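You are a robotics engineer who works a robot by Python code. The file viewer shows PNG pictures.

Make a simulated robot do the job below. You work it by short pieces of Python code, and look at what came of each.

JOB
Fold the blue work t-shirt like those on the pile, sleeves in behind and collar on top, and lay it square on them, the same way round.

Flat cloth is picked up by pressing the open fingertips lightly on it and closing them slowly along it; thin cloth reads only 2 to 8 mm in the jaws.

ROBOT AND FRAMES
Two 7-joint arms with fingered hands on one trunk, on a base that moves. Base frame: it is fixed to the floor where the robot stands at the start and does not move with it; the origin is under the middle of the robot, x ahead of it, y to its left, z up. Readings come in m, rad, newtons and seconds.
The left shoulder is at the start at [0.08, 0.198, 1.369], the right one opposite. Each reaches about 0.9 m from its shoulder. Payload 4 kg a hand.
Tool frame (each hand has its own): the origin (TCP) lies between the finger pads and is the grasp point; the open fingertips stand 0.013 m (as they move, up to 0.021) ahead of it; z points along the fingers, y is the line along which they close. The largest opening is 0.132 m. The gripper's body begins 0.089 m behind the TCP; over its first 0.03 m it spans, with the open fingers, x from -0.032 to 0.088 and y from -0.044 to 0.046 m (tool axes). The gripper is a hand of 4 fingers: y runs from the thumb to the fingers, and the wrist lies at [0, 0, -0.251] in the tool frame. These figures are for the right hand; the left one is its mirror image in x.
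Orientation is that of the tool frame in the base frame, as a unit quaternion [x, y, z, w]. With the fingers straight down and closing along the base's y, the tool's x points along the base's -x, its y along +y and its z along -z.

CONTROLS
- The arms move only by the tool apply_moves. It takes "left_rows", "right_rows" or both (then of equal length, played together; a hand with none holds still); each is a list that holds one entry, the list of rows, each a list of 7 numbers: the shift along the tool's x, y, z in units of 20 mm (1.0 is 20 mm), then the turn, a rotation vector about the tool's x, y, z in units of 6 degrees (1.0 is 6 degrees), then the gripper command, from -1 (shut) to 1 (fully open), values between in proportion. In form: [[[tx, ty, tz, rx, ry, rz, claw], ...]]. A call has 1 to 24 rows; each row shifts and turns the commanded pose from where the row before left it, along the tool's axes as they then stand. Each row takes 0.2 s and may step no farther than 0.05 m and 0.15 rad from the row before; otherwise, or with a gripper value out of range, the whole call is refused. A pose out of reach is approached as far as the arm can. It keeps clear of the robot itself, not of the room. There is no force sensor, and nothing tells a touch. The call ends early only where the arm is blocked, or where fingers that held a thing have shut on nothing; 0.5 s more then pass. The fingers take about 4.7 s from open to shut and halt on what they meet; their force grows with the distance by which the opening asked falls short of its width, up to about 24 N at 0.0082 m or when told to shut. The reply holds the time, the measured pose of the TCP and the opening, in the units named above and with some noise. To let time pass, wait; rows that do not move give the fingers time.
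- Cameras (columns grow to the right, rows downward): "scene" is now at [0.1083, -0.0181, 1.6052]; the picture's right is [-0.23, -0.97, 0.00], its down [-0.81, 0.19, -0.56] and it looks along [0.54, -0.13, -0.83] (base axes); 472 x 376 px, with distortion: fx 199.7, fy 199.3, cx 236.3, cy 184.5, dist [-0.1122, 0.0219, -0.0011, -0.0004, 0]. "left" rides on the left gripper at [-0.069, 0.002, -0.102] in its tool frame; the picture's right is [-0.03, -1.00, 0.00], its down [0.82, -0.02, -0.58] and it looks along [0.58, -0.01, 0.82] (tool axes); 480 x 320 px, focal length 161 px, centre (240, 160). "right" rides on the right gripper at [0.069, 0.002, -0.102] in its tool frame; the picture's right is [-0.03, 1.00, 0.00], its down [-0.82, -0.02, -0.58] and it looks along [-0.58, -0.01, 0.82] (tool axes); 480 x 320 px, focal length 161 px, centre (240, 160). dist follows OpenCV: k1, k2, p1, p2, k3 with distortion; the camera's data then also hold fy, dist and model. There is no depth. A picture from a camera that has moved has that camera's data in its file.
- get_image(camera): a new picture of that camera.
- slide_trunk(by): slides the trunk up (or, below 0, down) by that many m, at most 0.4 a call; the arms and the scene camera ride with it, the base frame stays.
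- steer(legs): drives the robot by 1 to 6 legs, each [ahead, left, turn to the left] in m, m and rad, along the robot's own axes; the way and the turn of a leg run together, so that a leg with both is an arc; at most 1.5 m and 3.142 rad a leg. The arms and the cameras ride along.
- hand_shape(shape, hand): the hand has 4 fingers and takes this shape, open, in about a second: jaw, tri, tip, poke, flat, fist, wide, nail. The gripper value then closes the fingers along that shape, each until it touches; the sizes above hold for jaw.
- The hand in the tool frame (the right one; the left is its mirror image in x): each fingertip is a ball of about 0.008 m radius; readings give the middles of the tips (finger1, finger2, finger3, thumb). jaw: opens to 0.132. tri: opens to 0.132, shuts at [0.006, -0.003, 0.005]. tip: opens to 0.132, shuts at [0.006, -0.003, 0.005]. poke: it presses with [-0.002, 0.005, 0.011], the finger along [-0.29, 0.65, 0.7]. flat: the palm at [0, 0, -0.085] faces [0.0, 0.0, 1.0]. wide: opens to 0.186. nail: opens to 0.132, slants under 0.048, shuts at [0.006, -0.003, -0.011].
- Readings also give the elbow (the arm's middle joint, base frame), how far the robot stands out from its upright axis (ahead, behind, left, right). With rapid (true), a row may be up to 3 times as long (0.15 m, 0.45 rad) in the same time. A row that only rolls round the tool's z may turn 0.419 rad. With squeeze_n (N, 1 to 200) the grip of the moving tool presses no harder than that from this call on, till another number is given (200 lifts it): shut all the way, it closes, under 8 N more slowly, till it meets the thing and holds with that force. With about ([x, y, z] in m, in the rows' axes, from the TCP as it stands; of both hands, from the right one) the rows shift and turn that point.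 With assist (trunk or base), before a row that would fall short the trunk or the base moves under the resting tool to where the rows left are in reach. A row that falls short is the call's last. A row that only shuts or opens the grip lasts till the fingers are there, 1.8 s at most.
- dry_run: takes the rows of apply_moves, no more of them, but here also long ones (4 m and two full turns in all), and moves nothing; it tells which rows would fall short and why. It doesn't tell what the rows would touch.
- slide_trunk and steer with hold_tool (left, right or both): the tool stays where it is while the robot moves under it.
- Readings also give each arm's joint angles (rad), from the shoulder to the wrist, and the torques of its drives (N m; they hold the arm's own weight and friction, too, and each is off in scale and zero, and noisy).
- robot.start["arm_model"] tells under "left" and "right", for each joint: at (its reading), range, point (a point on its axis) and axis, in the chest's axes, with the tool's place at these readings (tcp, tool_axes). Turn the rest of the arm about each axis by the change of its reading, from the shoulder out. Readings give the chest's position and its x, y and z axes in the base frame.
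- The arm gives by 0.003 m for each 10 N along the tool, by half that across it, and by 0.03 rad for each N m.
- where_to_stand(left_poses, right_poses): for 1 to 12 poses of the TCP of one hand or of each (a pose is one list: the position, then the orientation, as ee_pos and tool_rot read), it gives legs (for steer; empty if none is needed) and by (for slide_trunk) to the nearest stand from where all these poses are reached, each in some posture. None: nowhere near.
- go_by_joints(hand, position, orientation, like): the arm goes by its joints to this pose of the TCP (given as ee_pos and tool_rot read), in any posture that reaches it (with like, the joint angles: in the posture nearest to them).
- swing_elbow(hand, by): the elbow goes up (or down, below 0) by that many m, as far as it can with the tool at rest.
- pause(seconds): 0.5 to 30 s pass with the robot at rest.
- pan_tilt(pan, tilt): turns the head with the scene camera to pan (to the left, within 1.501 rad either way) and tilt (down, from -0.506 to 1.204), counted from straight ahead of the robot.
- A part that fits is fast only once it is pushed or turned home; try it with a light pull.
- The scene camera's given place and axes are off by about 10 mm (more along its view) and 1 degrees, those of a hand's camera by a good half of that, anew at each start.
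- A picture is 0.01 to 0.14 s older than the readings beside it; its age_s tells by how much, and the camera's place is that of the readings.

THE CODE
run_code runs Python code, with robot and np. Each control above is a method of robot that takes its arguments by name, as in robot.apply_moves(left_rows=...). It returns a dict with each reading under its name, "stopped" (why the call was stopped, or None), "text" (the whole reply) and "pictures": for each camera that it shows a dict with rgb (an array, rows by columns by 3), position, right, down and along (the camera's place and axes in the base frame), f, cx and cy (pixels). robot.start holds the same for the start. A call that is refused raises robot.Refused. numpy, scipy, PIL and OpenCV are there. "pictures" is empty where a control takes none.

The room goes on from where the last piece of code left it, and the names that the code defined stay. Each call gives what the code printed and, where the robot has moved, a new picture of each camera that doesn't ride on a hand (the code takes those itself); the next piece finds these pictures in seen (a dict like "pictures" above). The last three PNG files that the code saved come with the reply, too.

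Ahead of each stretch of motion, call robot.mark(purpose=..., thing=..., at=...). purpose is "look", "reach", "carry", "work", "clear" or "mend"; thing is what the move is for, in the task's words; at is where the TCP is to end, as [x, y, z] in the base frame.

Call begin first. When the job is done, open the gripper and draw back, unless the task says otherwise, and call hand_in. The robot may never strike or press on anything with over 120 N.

Request:
begin()

```text
The code runs in /workdir/runs/start0.
time_s: 0.0
left_ee_pos: [0.3636, 0.1381, 1.0193]
left_tool_rot: [0.0, 1.0, 0.001, 0.0]
left_grip_width: 0.1318
left_shape: jaw
left_fingertips: [[-0.0176, 0.0733, 0.0048], [0.018, 0.074, 0.0049], [0.0174, -0.0741, 0.0046], [-0.0184, -0.0735, 0.0051]]
left_joint angles: [-0.208, -0.925, 1.623, 1.353, 1.887, 2.815, -2.616]
left_joint torques: [-0.43, 4.13, 10.49, 5.58, 0.0, 0.09, -0.05]
left_elbow: [0.081, 0.197, 1.162]
right_ee_pos: [0.3456, -0.1767, 1.019]
right_tool_rot: [-0.001, 1.0, 0.0, -0.001]
right_grip_width: 0.1318
right_shape: jaw
right_fingertips: [[0.0184, 0.0741, 0.005], [-0.018, 0.0742, 0.0047], [-0.0183, -0.0741, 0.0049], [0.0176, -0.0742, 0.0047]]
right_joint angles: [-0.079, -1.014, 1.593, 1.48, 1.848, 2.859, 0.354]
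right_joint torques: [0.47, 5.0, 9.72, 5.8, 0.11, 0.22, 0.09]
right_elbow: [0.059, -0.199, 1.159]
trunk travel left (down, up): [-0.778, 0.062]
robot x, y, heading: [-0.0051, 0.0022, 0.001]
stands out: [0.46, 0.28, 0.29, 0.28]
chest position: [0.0011, -0.0001, 1.3687]
chest axes: [[1.0, 0.0, -0.0008], [0.0, 1.0, 0.0001], [0.0008, -0.0001, 1.0]]
head pan, tilt: [-0.229, 0.981]
at 0 s; pictures: scene
```

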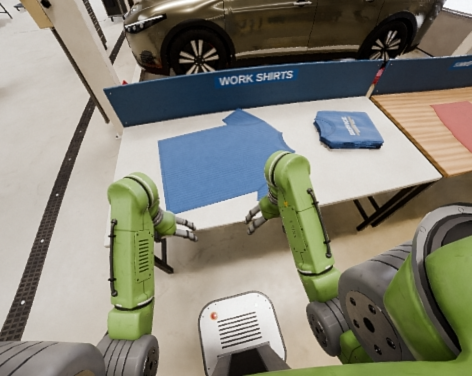

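```python
from PIL import Image
import cv2, json
print(robot.start.keys())
print(robot.start['arm_model'])
def save(p,name,s=3):
    im=Image.fromarray(p['rgb']); im=im.resize((im.width*s,im.height*s),Image.LANCZOS); im.save(name)
for c in ['scene','left','right']:
    r=robot.get_image(camera=c)
    p=r['pictures'][c]
    print(c,{k:v for k,v in p.items() if k!='rgb'})
    save(p,c+'.png')
    globals()['p0_'+c]=p
print(r['text'])
```

```text
dict_keys(['stopped', 'text', 'time_s', 'left_ee_pos', 'left_tool_rot', 'left_grip_width', 'left_shape', 'left_fingertips', 'left_joint angles', 'left_joint torques', 'left_elbow', 'right_ee_pos', 'right_tool_rot', 'right_grip_width', 'right_shape', 'right_fingertips', 'right_joint angles', 'right_joint torques', 'right_elbow', 'trunk travel left (down, up)', 'robot x, y, heading', 'stands out', 'chest position', 'chest axes', 'head pan, tilt', 'pictures', 'arm_model'])
{'left': {'at': [-0.20822, -0.92555, 1.62333, 1.35246, 1.88653, 2.81574, -2.61677], 'range': [[-1.8675, 1.8675], [-1.15192, 2.16421], [-0.45379, 1.65806], [0.03491, 2.56563], [-2.86234, 2.86234], [-2.86234, 2.86234], [-3.00197, 3.00197]], 'point': [[0.0789, 0.1976, 0.1002], [0.0789, 0.1976, 0.0002], [-0.0523, 0.2254, -0.1009], [0.0804, 0.1973, -0.2063], [0.1814, 0.176, -0.1932], [0.3615, 0.1379, -0.0974], [0.3616, 0.138, -0.1674]], 'axis': [[-0.0008, 0.0001, 1.0], [-0.2068, -0.9784, -0.0001], [-0.2068, -0.9784, -0.0001], [-0.2068, -0.9784, -0.0001], [-0.8678, 0.1834, -0.4619], [-0.7504, 0.4333, 0.4991], [-0.0022, -0.0013, 1.0]], 'slides': [False, False, False, False, False, False, False], 'tcp': [0.362, 0.1383, -0.3487], 'tool_axes': [[-1.0, 0.0002, -0.0022], [0.0002, 1.0, 0.0014], [0.0022, 0.0013, -1.0]]}, 'right': {'at': [-0.07837, -1.01456, 1.59331, 1.48074, 1.84795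, 2.85955, 0.35343], 'range': [[-1.8675, 1.8675], [-1.15192, 2.16421], [-0.45379, 1.65806], [0.03491, 2.56563], [-2.86234, 2.86234], [-2.86234, 2.86234], [-3.00197, 3.00197]], 'point': [[0.0789, -0.1974, 0.1003], [0.0789, -0.1974, 0.0002], [-0.0632, -0.2086, -0.0886], [0.0586, -0.1991, -0.2094], [0.1614, -0.191, -0.1952], [0.3439, -0.1766, -0.0977], [0.3439, -0.1766, -0.1677]], 'axis': [[0.0008, -0.0001, -1.0], [0.0783, -0.9969, 0.0001], [0.0783, -0.9969, 0.0001], [0.0783, -0.9969, 0.0001], [0.8798, 0.0691, 0.4703], [0.812, 0.3014, -0.4999], [0.0003, 0.0004, -1.0]], 'slides': [False, False, False, False, False, False, False], 'tcp': [0.344, -0.1765, -0.349], 'tool_axes': [[-1.0, -0.0017, -0.0002], [-0.0017, 1.0, 0.0004], [0.0003, 0.0004, -1.0]]}}
scene {'position': array([ 0.1083, -0.0181,  1.6052]), 'right': array([-2.274e-01, -9.738e-01,  1.000e-04]), 'down': array([-0.8099,  0.1891, -0.5552]), 'along': array([ 0.5407, -0.1263, -0.8317]), 'f': 199.7, 'cx': 236.3, 'cy': 184.5, 'fy': 199.3, 'dist': array([-0.1122,  0.0219, -0.0011, -0.0004,  0.    ]), 'model': 'radial', 'age_s': 0.087}
left {'position': array([0.433 , 0.1396, 1.1219]), 'right': array([ 2.510e-02, -9.997e-01, -1.000e-04]), 'down': array([-0.8171, -0.0205,  0.5762]), 'along': array([-0.576 , -0.0144, -0.8173]), 'f': 160.6, 'cx': 240.0, 'cy': 160.0, 'age_s': 0.109}
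right {'position': array([ 0.277 , -0.1752,  1.1205]), 'right': array([ 2.370e-02,  9.997e-01, -5.000e-04]), 'down': array([ 0.8163, -0.019 ,  0.5774]), 'along': array([ 0.5773, -0.0141, -0.8164]), 'f': 160.6, 'cx': 240.0, 'cy': 160.0, 'age_s': 0.09}
taken
at 0 s; pictures: scene.png, left.png, right.png
```

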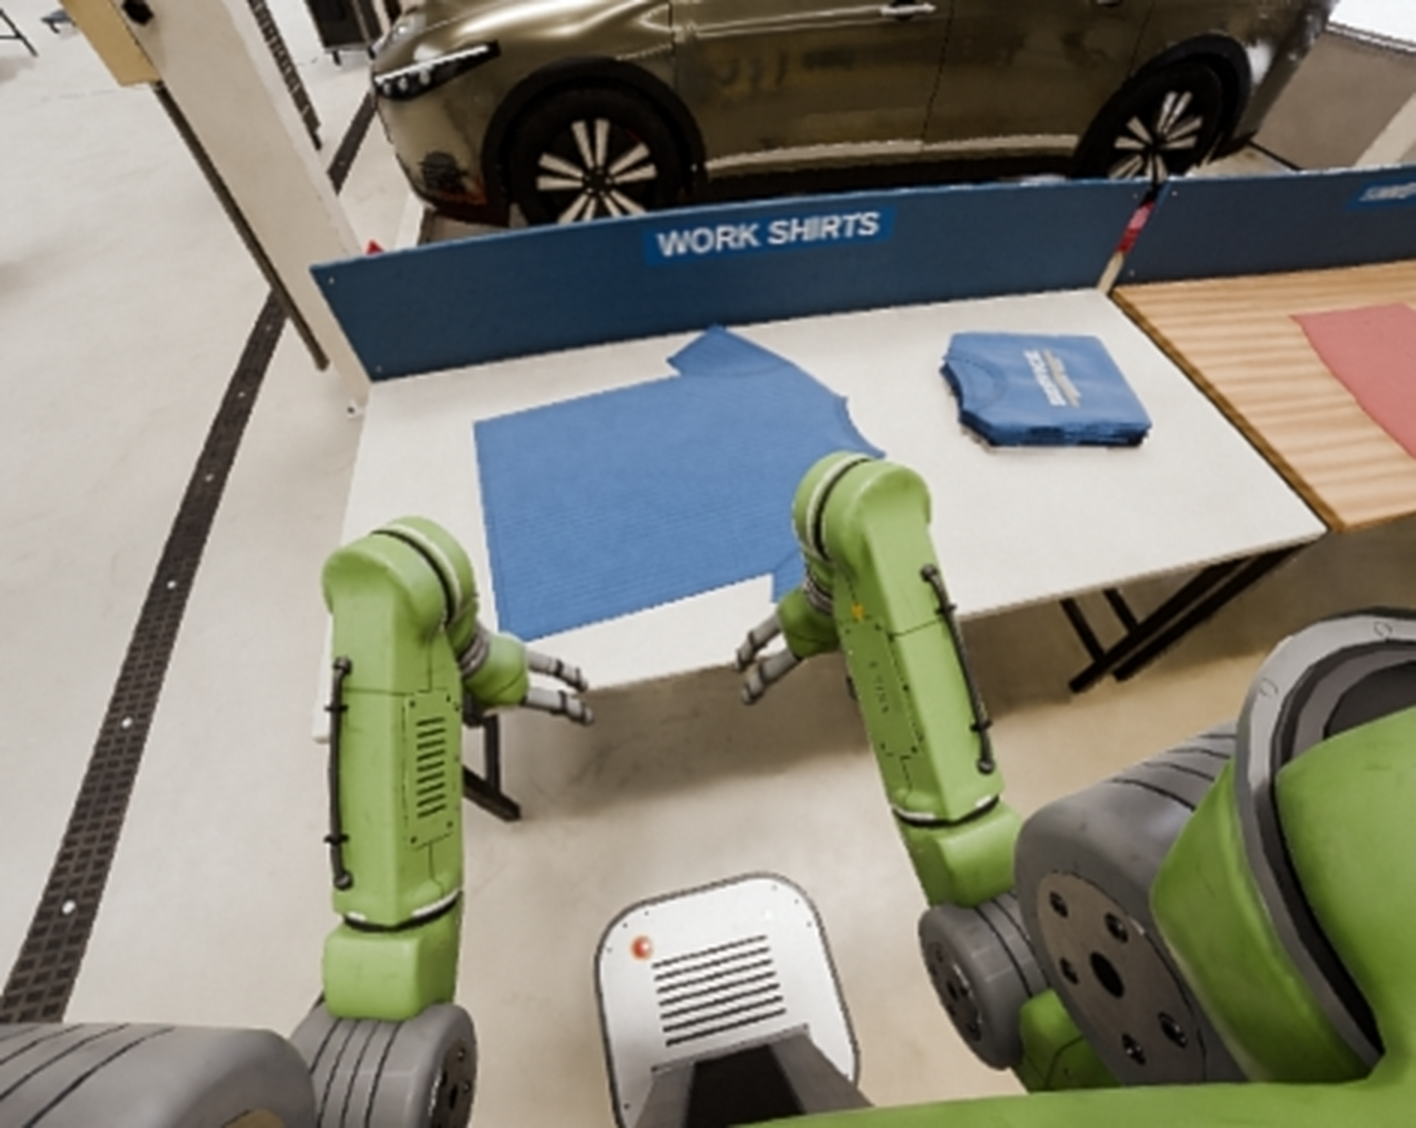

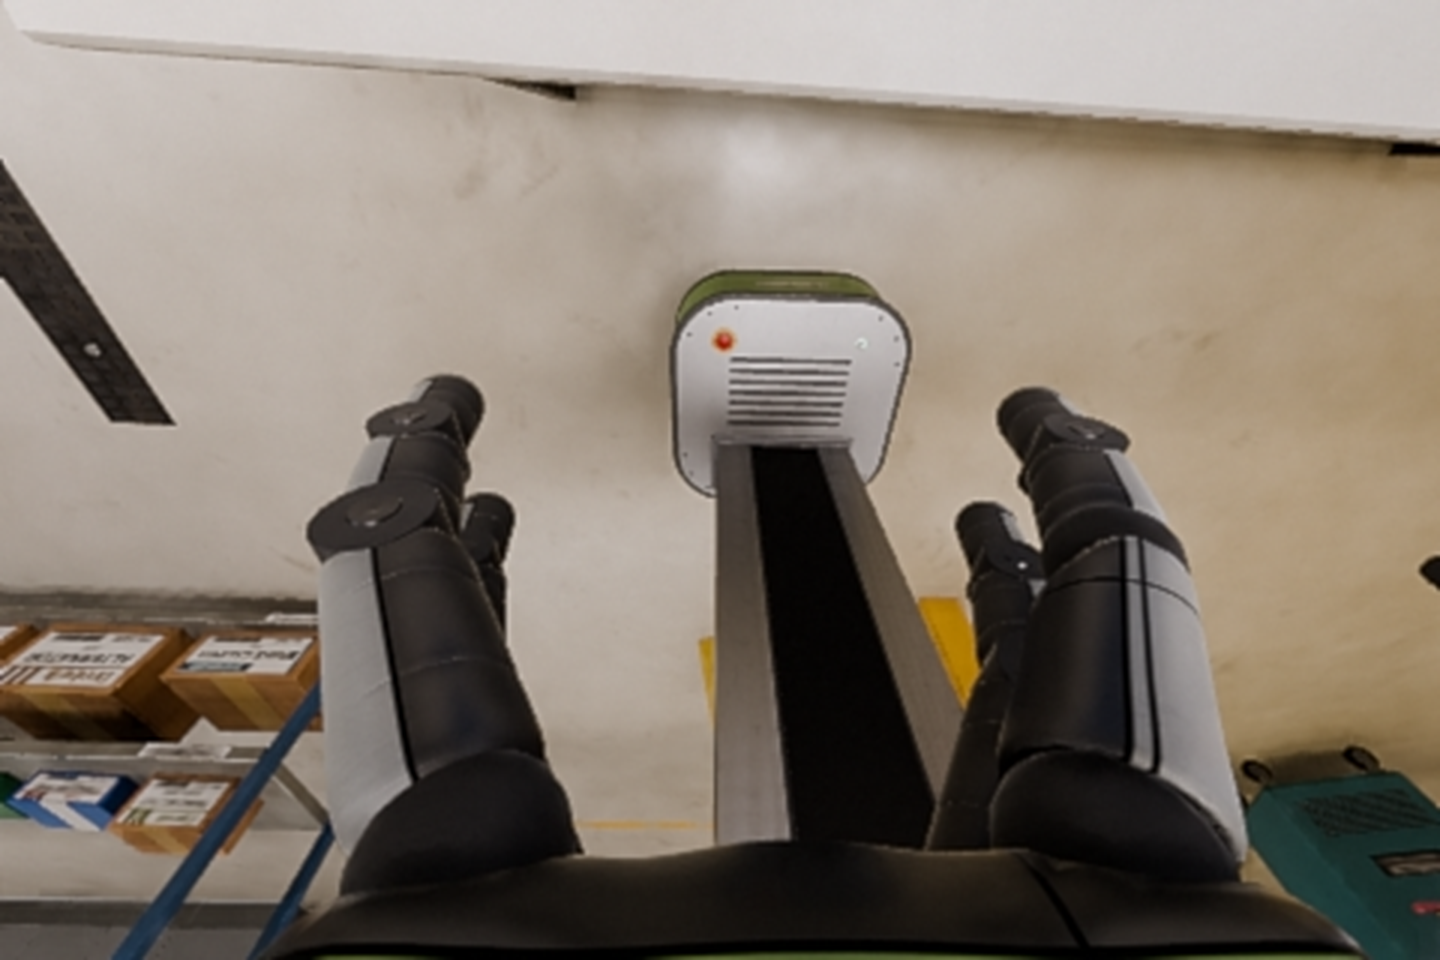

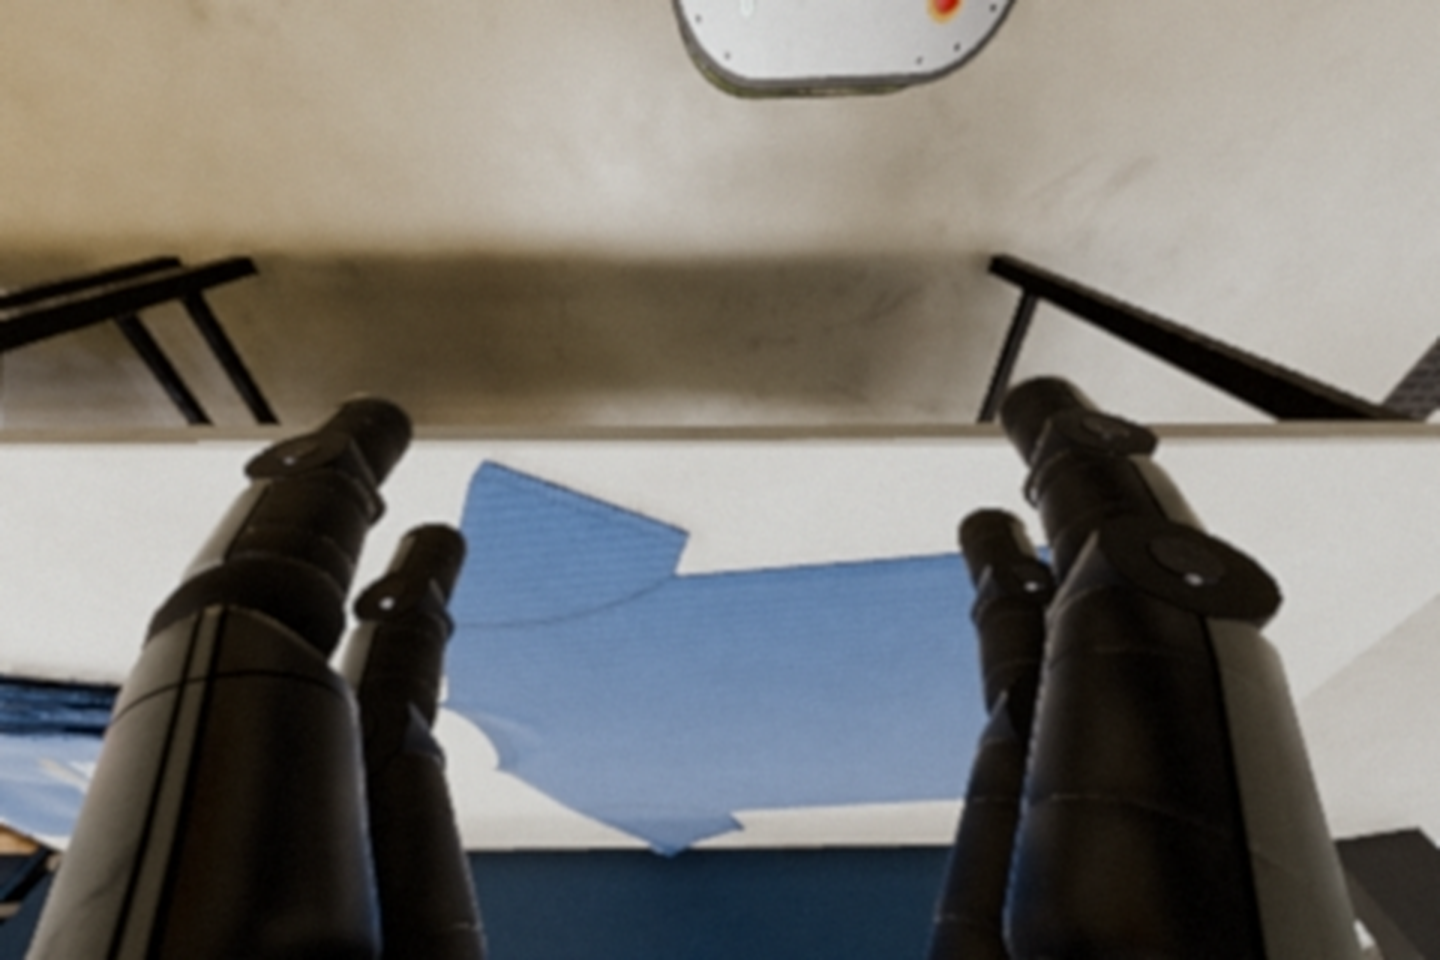

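```python
from scipy.spatial.transform import Rotation as Rot
def ray(p,u,v):
    fy=p.get('fy',p['f'])
    if 'dist' in p and p['dist'] is not None:
        K=np.array([[p['f'],0,p['cx']],[0,fy,p['cy']],[0,0,1.]])
        xy=cv2.undistortPointsIter(np.array([[[u,v]]],float),K,np.array(p['dist'],float),None,None,(cv2.TERM_CRITERIA_COUNT|cv2.TERM_CRITERIA_EPS,100,1e-9))[0,0]
    else: xy=[(u-p['cx'])/p['f'],(v-p['cy'])/fy]
    d=np.array(p['along'])+xy[0]*np.array(p['right'])+xy[1]*np.array(p['down'])
    return np.array(p['position']),d/np.linalg.norm(d)
def onz(p,u,v,z):
    o,d=ray(p,u,v); return o+d*(z-o[2])/d[2]
def proj(p,X):
    X=np.atleast_2d(X)-np.array(p['position'])
    c=np.stack([X@p['right'],X@p['down'],X@p['along']],1)
    x=c[:,0]/c[:,2]; y=c[:,1]/c[:,2]
    if 'dist' in p and p['dist'] is not None:
        k1,k2,p1,p2,k3=p['dist']; r2=x*x+y*y; k=1+k1*r2+k2*r2**2+k3*r2**3
        x,y=x*k+2*p1*x*y+p2*(r2+2*x*x), y*k+p1*(r2+2*y*y)+2*p2*x*y
    out=np.stack([p['f']*x+p['cx'],p.get('fy',p['f'])*y+p['cy']],1)
    out[c[:,2]<=0.01]=-1e4
    return out
def tri(obs):
    A=np.zeros((3,3));b=np.zeros(3);rs=[]
    for p,u,v in obs:
        o,d=ray(p,u,v);M=np.eye(3)-np.outer(d,d);A+=M;b+=M@o;rs.append((o,M))
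    X=np.linalg.solve(A,b)
    return X,[round(float(np.linalg.norm(M@(X-o))),4) for o,M in rs]
def up(u,s=3): return (u+0.5)/s-0.5
np.set_printoptions(precision=4,suppress=True)
pairs={'far tip':((717,325),(668,857)),'far sl low':((667,361),(744,828)),'far pit':((680,376),(730,812)),'collar far':((846,398),(497,768)),'near pit':((772,574),(677,575)),'near sl low':((773,600),(689,533))}
for k,(a,b) in pairs.items():
    print(k,tri([(p0_scene,up(a[0]),up(a[1])),(p0_right,up(b[0]),up(b[1]))]))
def crop(p,box,name,s=8):
    im=Image.fromarray(p['rgb']).crop(box); im=im.resize((im.width*s,im.height*s),Image.BICUBIC); im.save(name)
crop(p0_scene,(300,95,400,165),'pile.png',12)
crop(p0_scene,(140,95,310,230),'shirt.png',8)
```

```text
far tip (array([ 1.1434, -0.2747,  0.859 ]), [0.0002, 0.0002])
far sl low (array([ 1.0689, -0.1586,  0.8473]), [0.0033, 0.0033])
far pit (array([ 1.023 , -0.1765,  0.8438]), [0.0045, 0.0045])
collar far (array([ 0.8877, -0.4609,  0.8465]), [0.0012, 0.0012])
near pit (array([ 0.5301, -0.2105,  0.8765]), [0.0027, 0.0027])
near sl low (array([ 0.4877, -0.1991,  0.8791]), [0.0028, 0.0028])
at 0 s; pictures: pile.png, shirt.png
```

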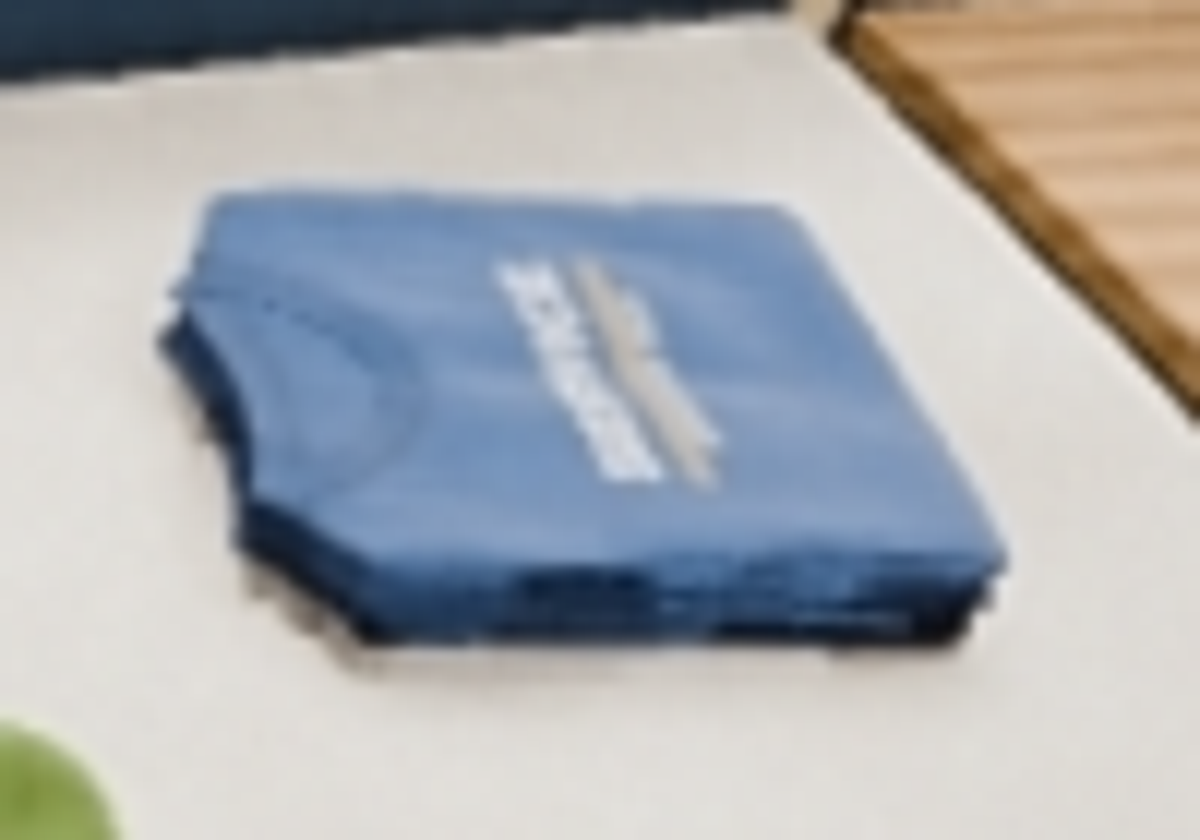

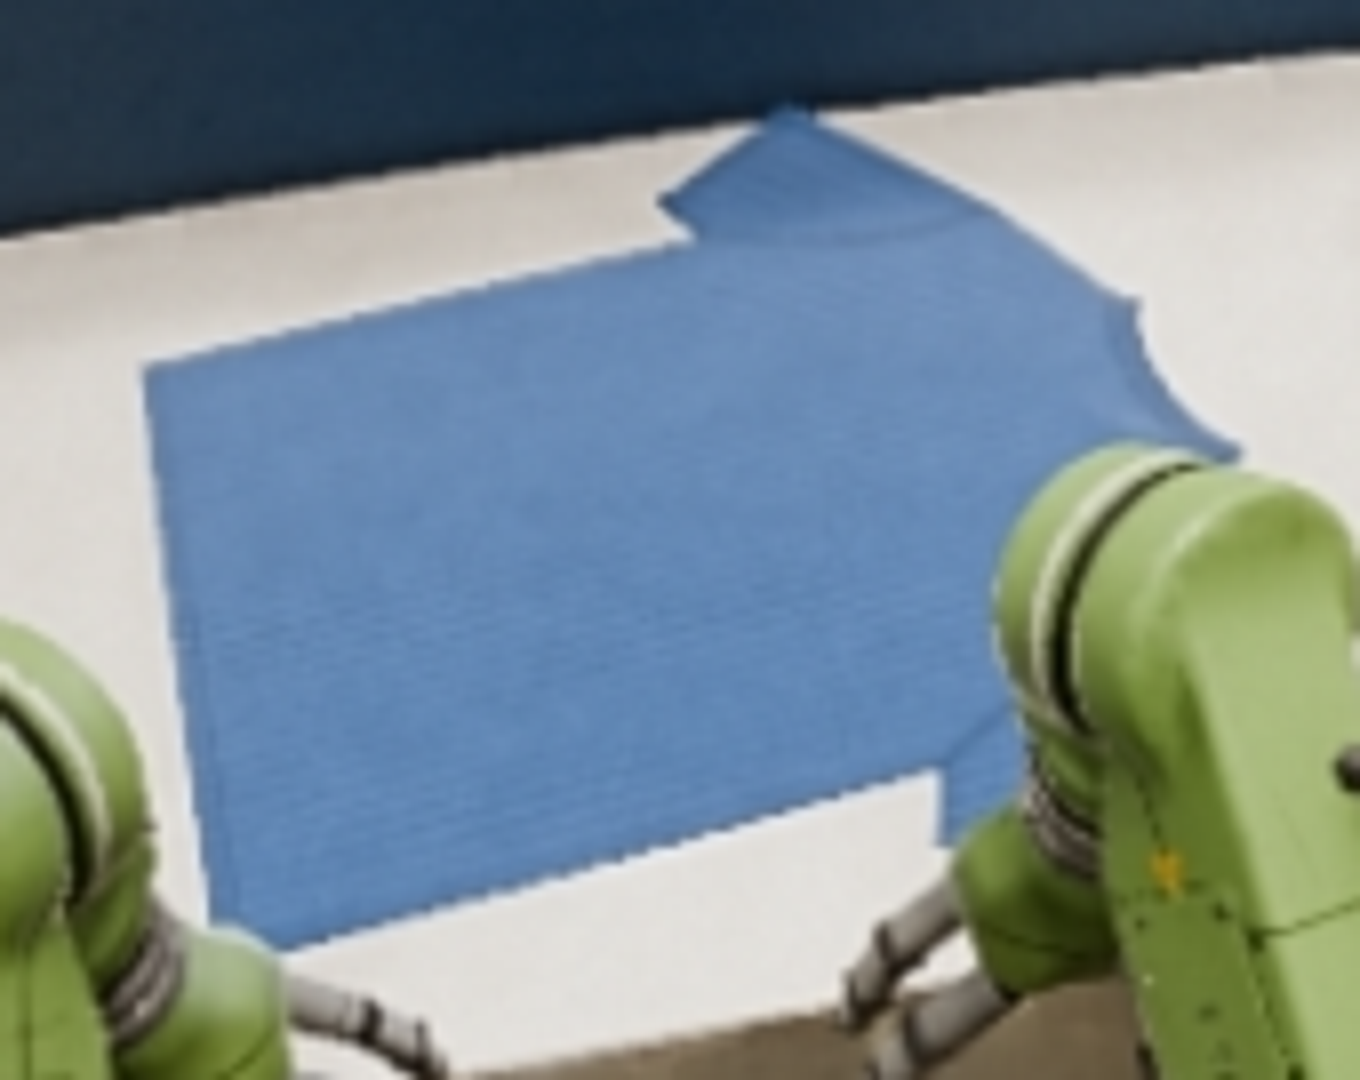

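```python
def ortho(p,z,xr=(0.3,1.25),yr=(-1.25,0.6),res=0.00125,name=None,grid=0.1,pts=None):
    xs=np.arange(xr[1],xr[0],-res); ys=np.arange(yr[1],yr[0],-res)
    X,Y=np.meshgrid(xs,ys,indexing='ij')
    uv=proj(p,np.stack([X.ravel(),Y.ravel(),np.full(X.size,z)],1)).astype(np.float32)
    im=cv2.remap(p['rgb'],uv[:,0].reshape(X.shape),uv[:,1].reshape(X.shape),cv2.INTER_CUBIC)
    im=np.ascontiguousarray(im)
    if grid:
        ov=im.copy()
        for x in np.arange(np.ceil(xr[0]/grid)*grid,xr[1],grid):
            r=int(round((xr[1]-x)/res)); cv2.line(ov,(0,r),(im.shape[1],r),(255,0,0),1); cv2.putText(im,'%.2f'%x,(2,r-2),0,0.45,(255,0,0),1);cv2.putText(ov,'%.2f'%x,(2,r-2),0,0.45,(255,0,0),1)
        for y in np.arange(np.ceil(yr[0]/grid)*grid,yr[1],grid):
            c=int(round((yr[1]-y)/res)); cv2.line(ov,(c,0),(c,im.shape[0]),(255,0,0),1); cv2.putText(im,'%.2f'%y,(c+2,12),0,0.45,(255,0,0),1);cv2.putText(ov,'%.2f'%y,(c+2,12),0,0.45,(255,0,0),1)
        im=cv2.addWeighted(im,0.7,ov,0.3,0)
    if pts is not None:
        for q in pts: cv2.circle(im,(int(round((yr[1]-q[1])/res)),int(round((xr[1]-q[0])/res))),4,(255,255,0),1)
    if name: Image.fromarray(im).save(name)
    return im
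ortho(p0_scene,0.86,name='o1.png'); ortho(p0_right,0.86,name='o2.png');ortho(p0_left,0.86,name='o3.png');
```

```text
at 0 s; pictures: o1.png, o2.png, o3.png
```

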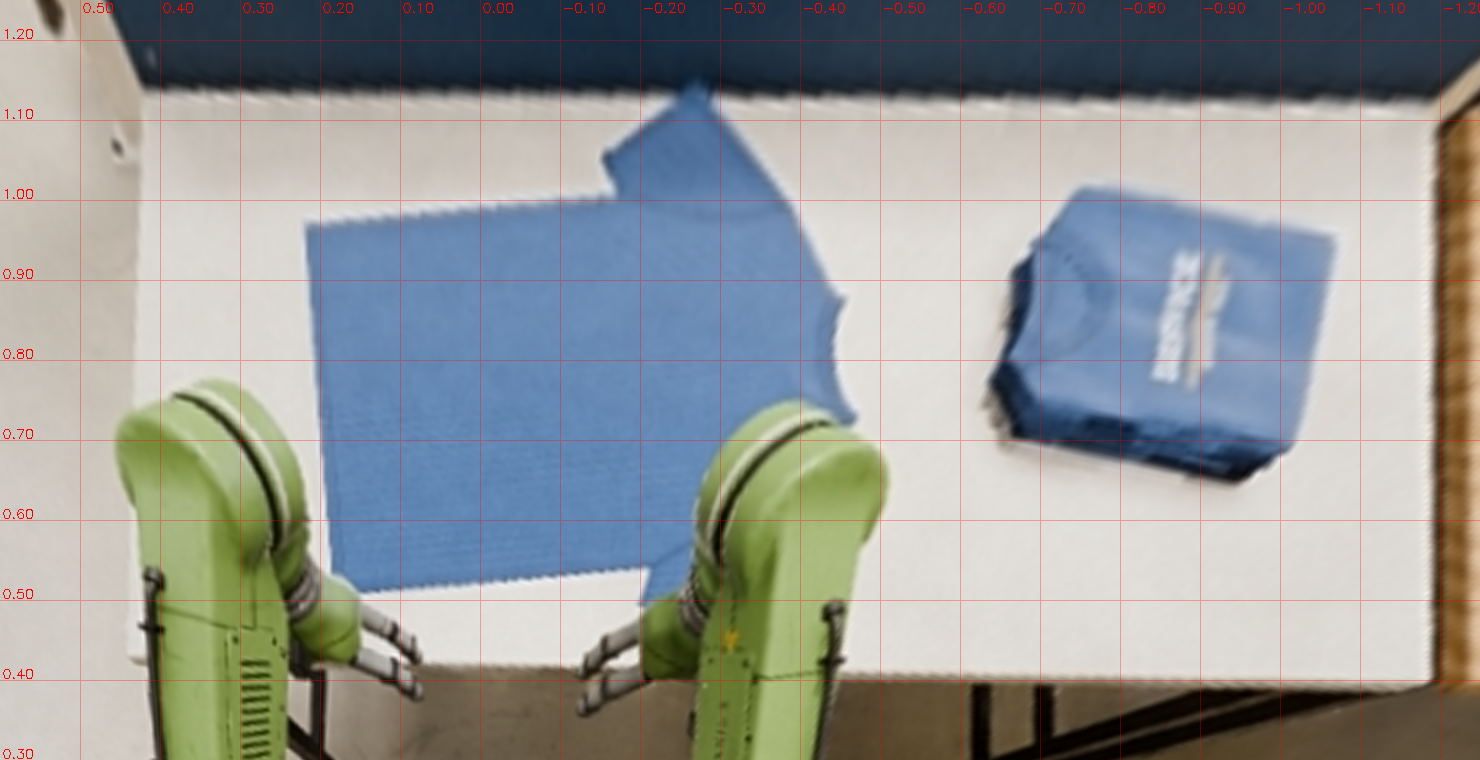

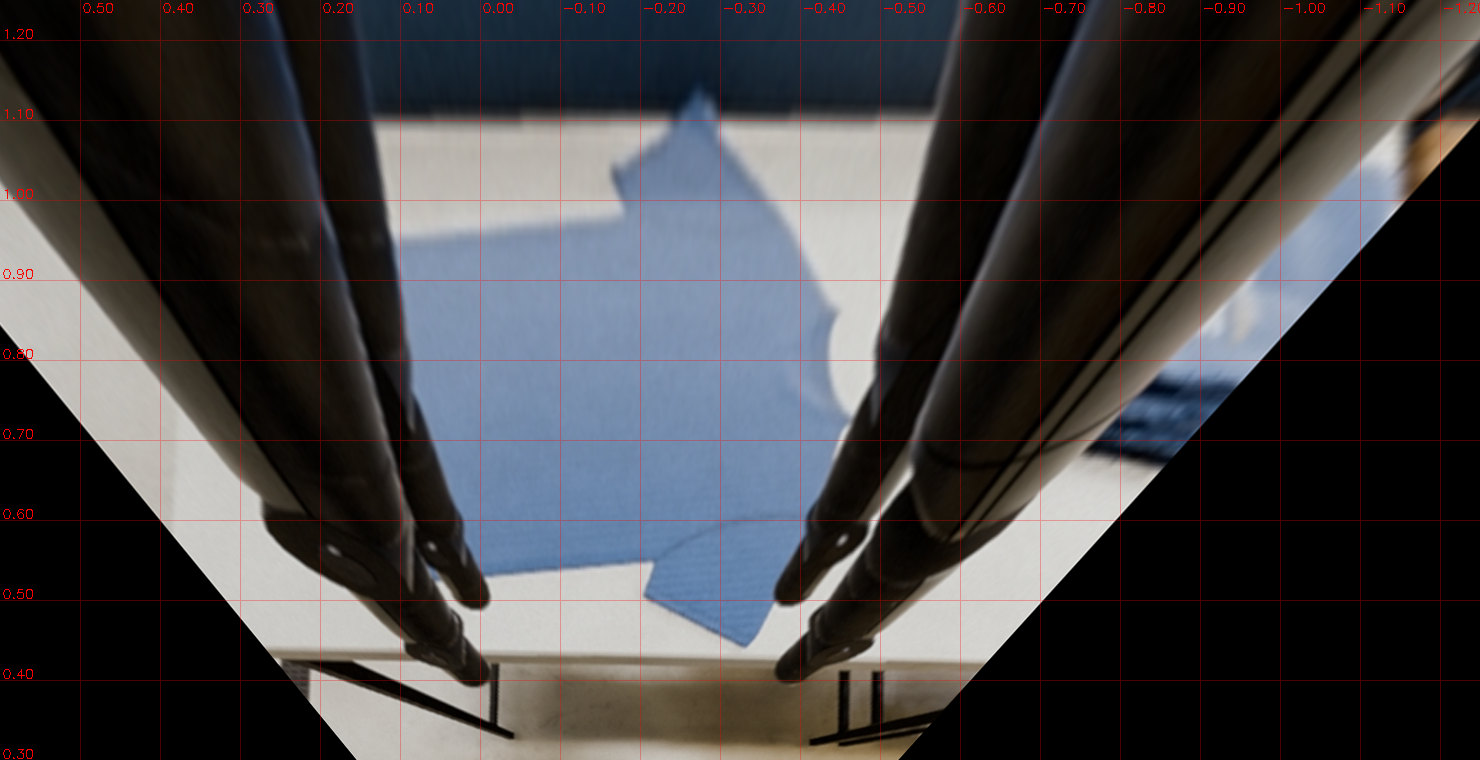

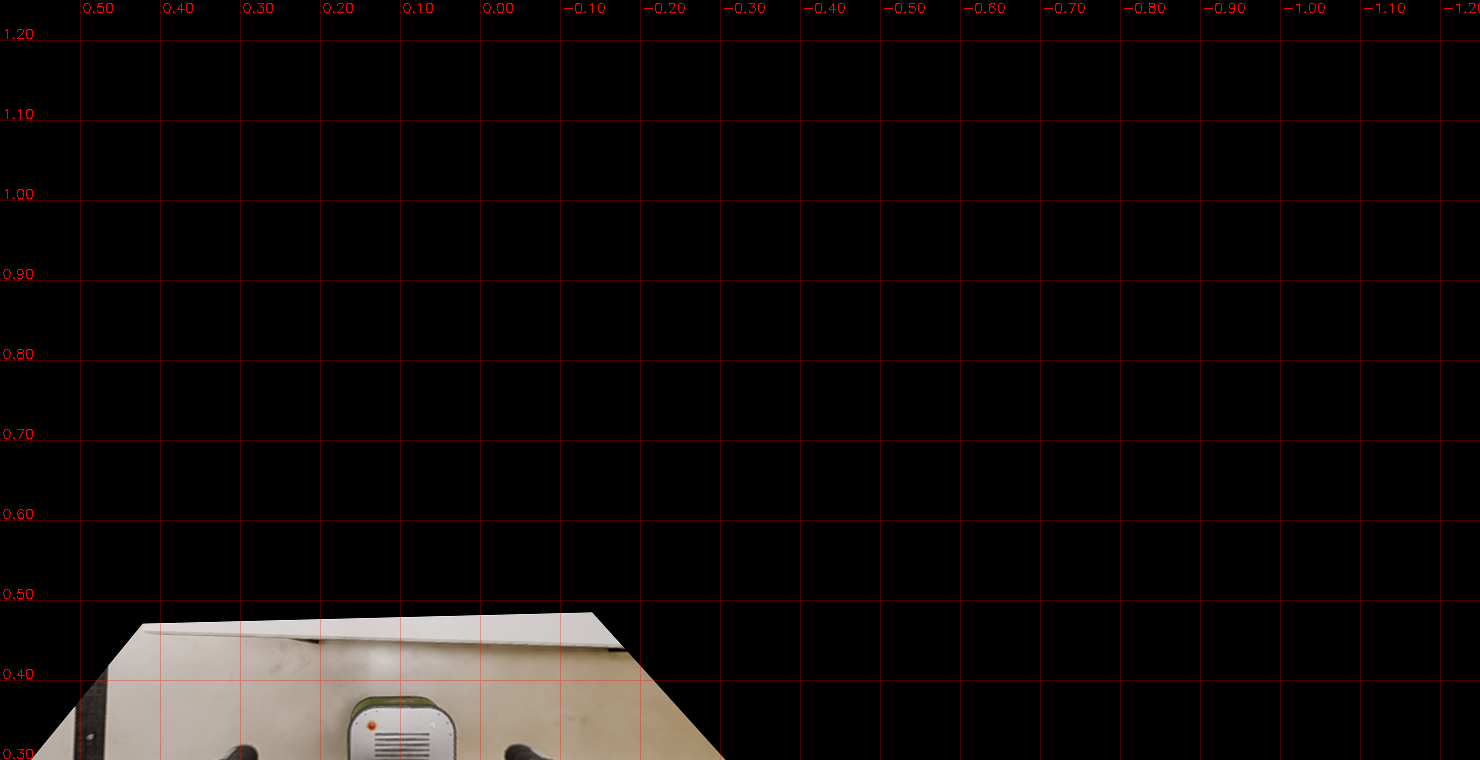

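```python
print('button',tri([(p0_scene,up(641),up(946)),(p0_left,up(724),up(340)),(p0_right,up(945),up(3))]))
print('col L',tri([(p0_scene,up(652),up(1068)),(p0_left,up(718),up(440))]))
print('col R',tri([(p0_scene,up(805),up(1025)),(p0_left,up(850),up(442))]))
print('base front',onz(p0_left,up(790),up(297),0.25),onz(p0_left,up(790),up(270),0.05))
print('foot L',onz(p0_right,up(995),up(262),0.0),onz(p0_scene,up(518),up(818),0.0))
print('foot R',onz(p0_right,up(252),up(262),0.0),onz(p0_scene,up(1073),up(690),0.0))
AM=robot.start['arm_model']
def fk(h,q):
    m=AM[h]; R=np.eye(3); t=np.zeros(3); pts=[]; axs=[]
    for i in range(7):
        p=np.array(m['point'][i]); a=np.array(m['axis'][i]); a=a/np.linalg.norm(a)
        pts.append(R@p+t); axs.append(R@a)
        Ri=Rot.from_rotvec(a*(q[i]-m['at'][i])).as_matrix()
        t=R@(p-Ri@p)+t; R=R@Ri
    return R@np.array(m['tcp'])+t, R@np.array(m['tool_axes']).T, np.array(pts), np.array(axs)
from scipy.optimize import least_squares
def ik(h,pos,Rm,q0,chest,head=0.0):
    Rz=Rot.from_euler('z',head).as_matrix()
    pl=Rz.T@(np.array(pos)-np.array(chest)); Rl=Rz.T@Rm
    rg=np.array(AM[h]['range']); q0=np.clip(q0,rg[:,0]+1e-3,rg[:,1]-1e-3)
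    def f(q):
        p,R,_,_=fk(h,q)
        return np.r_[(p-pl)*10,Rot.from_matrix(R@Rl.T).as_rotvec()*3,0.01*(q-q0)]
    s=least_squares(f,q0,bounds=(rg[:,0],rg[:,1]))
    return s.x,np.linalg.norm(s.fun[:3])/10,np.linalg.norm(s.fun[3:6])/3
def toolR(yaw_deg,tilt_axis=None,tilt_deg=0):
    # yaw 0: tool y along base +y, fingers down
    R=Rot.from_euler('z',yaw_deg,degrees=True)*Rot.from_quat([0,1,0,0])
    if tilt_axis is not None:
        a=np.array(tilt_axis,float); R=Rot.from_rotvec(a/np.linalg.norm(a)*np.radians(tilt_deg))*R
    return R.as_matrix()
for h,P in [('left',[0.57,0.17,0.85]),('right',[0.50,-0.30,0.85])]:
  for yaw in (-85,95):
    q=np.array(AM[h]['at'])
    for s in np.linspace(0,1,8):
        q,e1,e2=ik(h,P,toolR(yaw*s),q,[0.2,-0.05,1.369])
    print(h,yaw,q,round(e1,4),round(e2,4))
```

```text
button (array([0.1251, 0.1259, 0.2171]), [0.0081, 0.0011, 0.0089])
col L (array([-0.0906,  0.1357,  0.2283]), [0.0028, 0.0028])
col R (array([-0.0925, -0.1567,  0.2173]), [0.003, 0.003])
base front [0.2142 0.0137 0.25  ] [ 0.218  -0.0093  0.05  ]
foot L [0.5052 0.4094 0.    ] [0.4725 0.4004 0.    ]
foot R [ 0.4673 -1.192   0.    ] [ 0.4455 -1.186   0.    ]
left -85 [-0.2661 -1.1519  1.6581  0.8247  2.5141  1.4647 -3.002 ] 0.0588 0.2654
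left 95 [ 0.077  -0.6064  0.8862  1.4783  2.3692  2.1929 -0.762 ] 0.0 0.0
right -85 [ 0.2336 -0.8196  0.86    1.6898  2.3956  2.1491  2.0749] 0.0 0.0
right 95 [ 0.234  -1.0525  1.2411  1.4126  2.5029  1.9558 -0.9599] 0.0 0.0
at 0 s; pictures: none, as the robot has not moved
```

```python
def margin(h,q):
    rg=np.array(AM[h]['range']); return np.minimum(q-rg[:,0],rg[:,1]-q)
def chain(h,poses,chest,q=None,head=0,n=4):
    q=np.array(AM[h]['at']) if q is None else np.array(q); out=[]
    for P,R in poses:
        p0,R0,_,_=fk(h,q); Rz=Rot.from_euler('z',head).as_matrix(); p0=Rz@p0+chest; R0=Rz@R0
        rv=Rot.from_matrix(R@R0.T).as_rotvec()
        for s in np.linspace(0,1,n+1)[1:]:
            q,e1,e2=ik(h,p0+(np.array(P)-p0)*s,Rot.from_rotvec(rv*s).as_matrix()@R0,q,chest,head)
        out.append((q.copy(),e1,e2))
    return out
vv=np.array([0.996,0.087,0]); uu=np.array([0.087,-0.996,0])
for bx in (0.22,0.28,0.33):
  for cz in (1.369,1.28):
    ch=np.array([bx,-0.05,cz]); print(ch)
    for h,poses in [('left',[([0.57,0.17,0.85],toolR(95)),([0.70,0.18,0.86],toolR(95,-uu,35))]),('right',[([0.50,-0.28,0.85],toolR(73)),([0.85,-0.25,0.86],toolR(117)),([0.85,-0.25,0.86],toolR(117,-uu,30))])]:
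        for q,e1,e2 in chain(h,poses,ch): print('  ',h,np.round(q,2),round(e1,3),round(e2,3),round(margin(h,q).min(),2))
print(toolR(95,-uu,35)[:,2])
```

```text
[ 0.22  -0.05   1.369]
   left [ 0.08 -0.48  0.54  1.78  2.28  2.33 -0.86] 0.0 0.0 0.53
   left [ 0.08  0.64  0.25  0.5   2.02  2.67 -1.12] 0.0 0.0 0.19
   right [ 0.16 -1.04  1.07  1.61  2.48  2.01 -0.53] 0.0 0.0 0.12
   right [ 0.    0.55  0.48  0.48  2.57  1.81 -1.04] 0.0 0.0 0.29
   right [-0.01  1.17 -0.21  0.33  2.42  2.04 -1.14] 0.053 0.147 0.24
[ 0.22 -0.05  1.28]
   left [ 0.08 -0.6   0.87  1.79  1.84  2.86 -1.29] 0.0 0.0 0.0
   left [ 0.08  0.47  0.93  0.05  1.85  2.86 -1.29] 0.0 0.0 0.0
   right [ 0.16 -1.15  1.26  1.75  2.26  2.37 -0.75] 0.0 0.0 0.0
   right [ 0.    0.46  0.73  0.53  2.4   2.13 -1.21] 0.0 0.0 0.46
   right [-0.01  1.29 -0.21  0.33  2.25  2.31 -1.31] 0.035 0.097 0.24
[ 0.28  -0.05   1.369]
   left [ 0.11 -0.66  0.5   1.96  2.32  2.27 -0.84] 0.0 0.0 0.5
   left [ 0.09  0.18  0.79  0.48  1.84  2.86 -1.3 ] 0.0 0.0 0.0
   right [ 0.23 -1.15  0.89  1.85  2.51  1.95 -0.57] 0.0 0.0 0.0
   right [ 0.01  0.18  0.71  0.74  2.48  2.   -1.14] 0.0 0.0 0.38
   right [-0.01  1.13 -0.21  0.33  2.38  2.12 -1.18] 0.021 0.057 0.24
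[ 0.28 -0.05  1.28]
   left [ 0.11 -0.75  0.77  2.03  1.85  2.86 -1.31] 0.0 0.0 0.01
   left [ 0.09  0.06  1.38  0.03  1.84  2.86 -1.3 ] 0.008 0.026 0.0
   right [ 0.23 -1.15  0.92  2.12  2.22  2.42 -0.86] 0.0 0.0 0.0
   right [ 0.01  0.16  0.87  0.84  2.25  2.37 -1.37] 0.0 0.0 0.49
   right [-0.01  1.25 -0.2   0.33  2.17  2.42 -1.39] 0.001 0.003 0.25
[ 0.33  -0.05   1.369]
   left [ 0.14 -0.8   0.45  2.1   2.38  2.18 -0.82] 0.0 0.0 0.35
   left [ 0.1  -0.12  1.1   0.47  1.83  2.86 -1.31] 0.0 0.0 0.0
   right [ 0.34 -1.15  0.61  2.1   2.53  1.91 -0.66] 0.0 0.0 0.0
   right [ 0.01 -0.01  0.71  1.04  2.39  2.16 -1.23] 0.0 0.0 0.47
   right [-0.01  0.8   0.18  0.34  2.24  2.34 -1.32] 0.0 0.0 0.31
[ 0.33 -0.05  1.28]
   left [ 0.14 -0.83  0.61  2.26  1.92  2.79 -1.28] 0.0 0.0 0.08
   left [ 0.1  -0.23  1.66  0.03  1.83  2.86 -1.31] 0.006 0.018 0.0
   right [ 0.34 -1.15  0.63  2.38  2.25  2.37 -0.94] 0.0 0.0 0.0
   right [ 0.01 -0.06  0.94  1.06  2.14  2.53 -1.48] 0.0 0.0 0.33
   right [-0.01  0.58  0.72  0.22  1.87  2.79 -1.69] 0.0 0.0 0.07
[-0.5714 -0.0499 -0.8192]
at 0 s; pictures: none, as the robot has not moved
```

```python
PICS=[]
def snap(cams=('scene','left','right'),tag=''):
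    out={}
    for c in cams:
        r=robot.get_image(camera=c); p=r['pictures'][c]; p['cam']=c; p['tag']=tag; p['state']=dict(S); out[c]=p; PICS.append(p)
    return out
S=dict(robot.start)
for c in ['scene','left','right']:
    p=globals()['p0_'+c]; p['cam']=c; p['tag']='start'; p['state']=dict(S); PICS.append(p)
def upd(r):
    for k,v in r.items():
        if k!='pictures': S[k]=v
    if r.get('stopped'): print('STOPPED',r['stopped'])
    return r
robot.mark(purpose='reach',thing='near side of the blue work t-shirt',at=[0.66,0.09,1.02])
r=upd(robot.steer(legs=[[0.30,-0.05,0]]))
print(r['text'])
P1=snap(tag='stand1')
for c in P1: save(P1[c],c+'.png')
```

```text
time_s: 2.4
left_ee_pos: [0.6583, 0.0886, 1.0204]
left_tool_rot: [0.0, 1.0, 0.001, 0.001]
left_grip_width: 0.1318
left_shape: jaw
left_fingertips: [[-0.0176, 0.0733, 0.0048], [0.018, 0.074, 0.0049], [0.0174, -0.0741, 0.0046], [-0.0184, -0.0735, 0.0051]]
left_joint angles: [-0.209, -0.93, 1.625, 1.354, 1.885, 2.817, -2.616]
left_joint torques: [-0.1, 4.19, 10.4, 5.61, 0.1, -0.01, -0.08]
left_elbow: [0.379, 0.148, 1.163]
right_ee_pos: [0.6405, -0.226, 1.0202]
right_tool_rot: [-0.001, 1.0, 0.0, 0.0]
right_grip_width: 0.1318
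right_shape: jaw
right_fingertips: [[0.0184, 0.0741, 0.005], [-0.018, 0.0742, 0.0047], [-0.0183, -0.0741, 0.0049], [0.0176, -0.0742, 0.0047]]
right_joint angles: [-0.079, -1.018, 1.595, 1.482, 1.847, 2.861, 0.353]
right_joint torques: [0.45, 5.15, 9.85, 5.78, 0.17, 0.16, 0.05]
right_elbow: [0.357, -0.249, 1.16]
trunk travel left (down, up): [-0.778, 0.062]
robot x, y, heading: [0.2981, -0.0494, 0.003]
stands out: [0.45, 0.28, 0.29, 0.28]
chest position: [0.2956, -0.0493, 1.3687]
chest axes: [[1.0, 0.0, 0.0021], [0.0, 1.0, -0.0003], [-0.0021, 0.0003, 1.0]]
head pan, tilt: [-0.229, 0.981]
at 2 s; pictures: scene, scene.png, left.png, right.png
```

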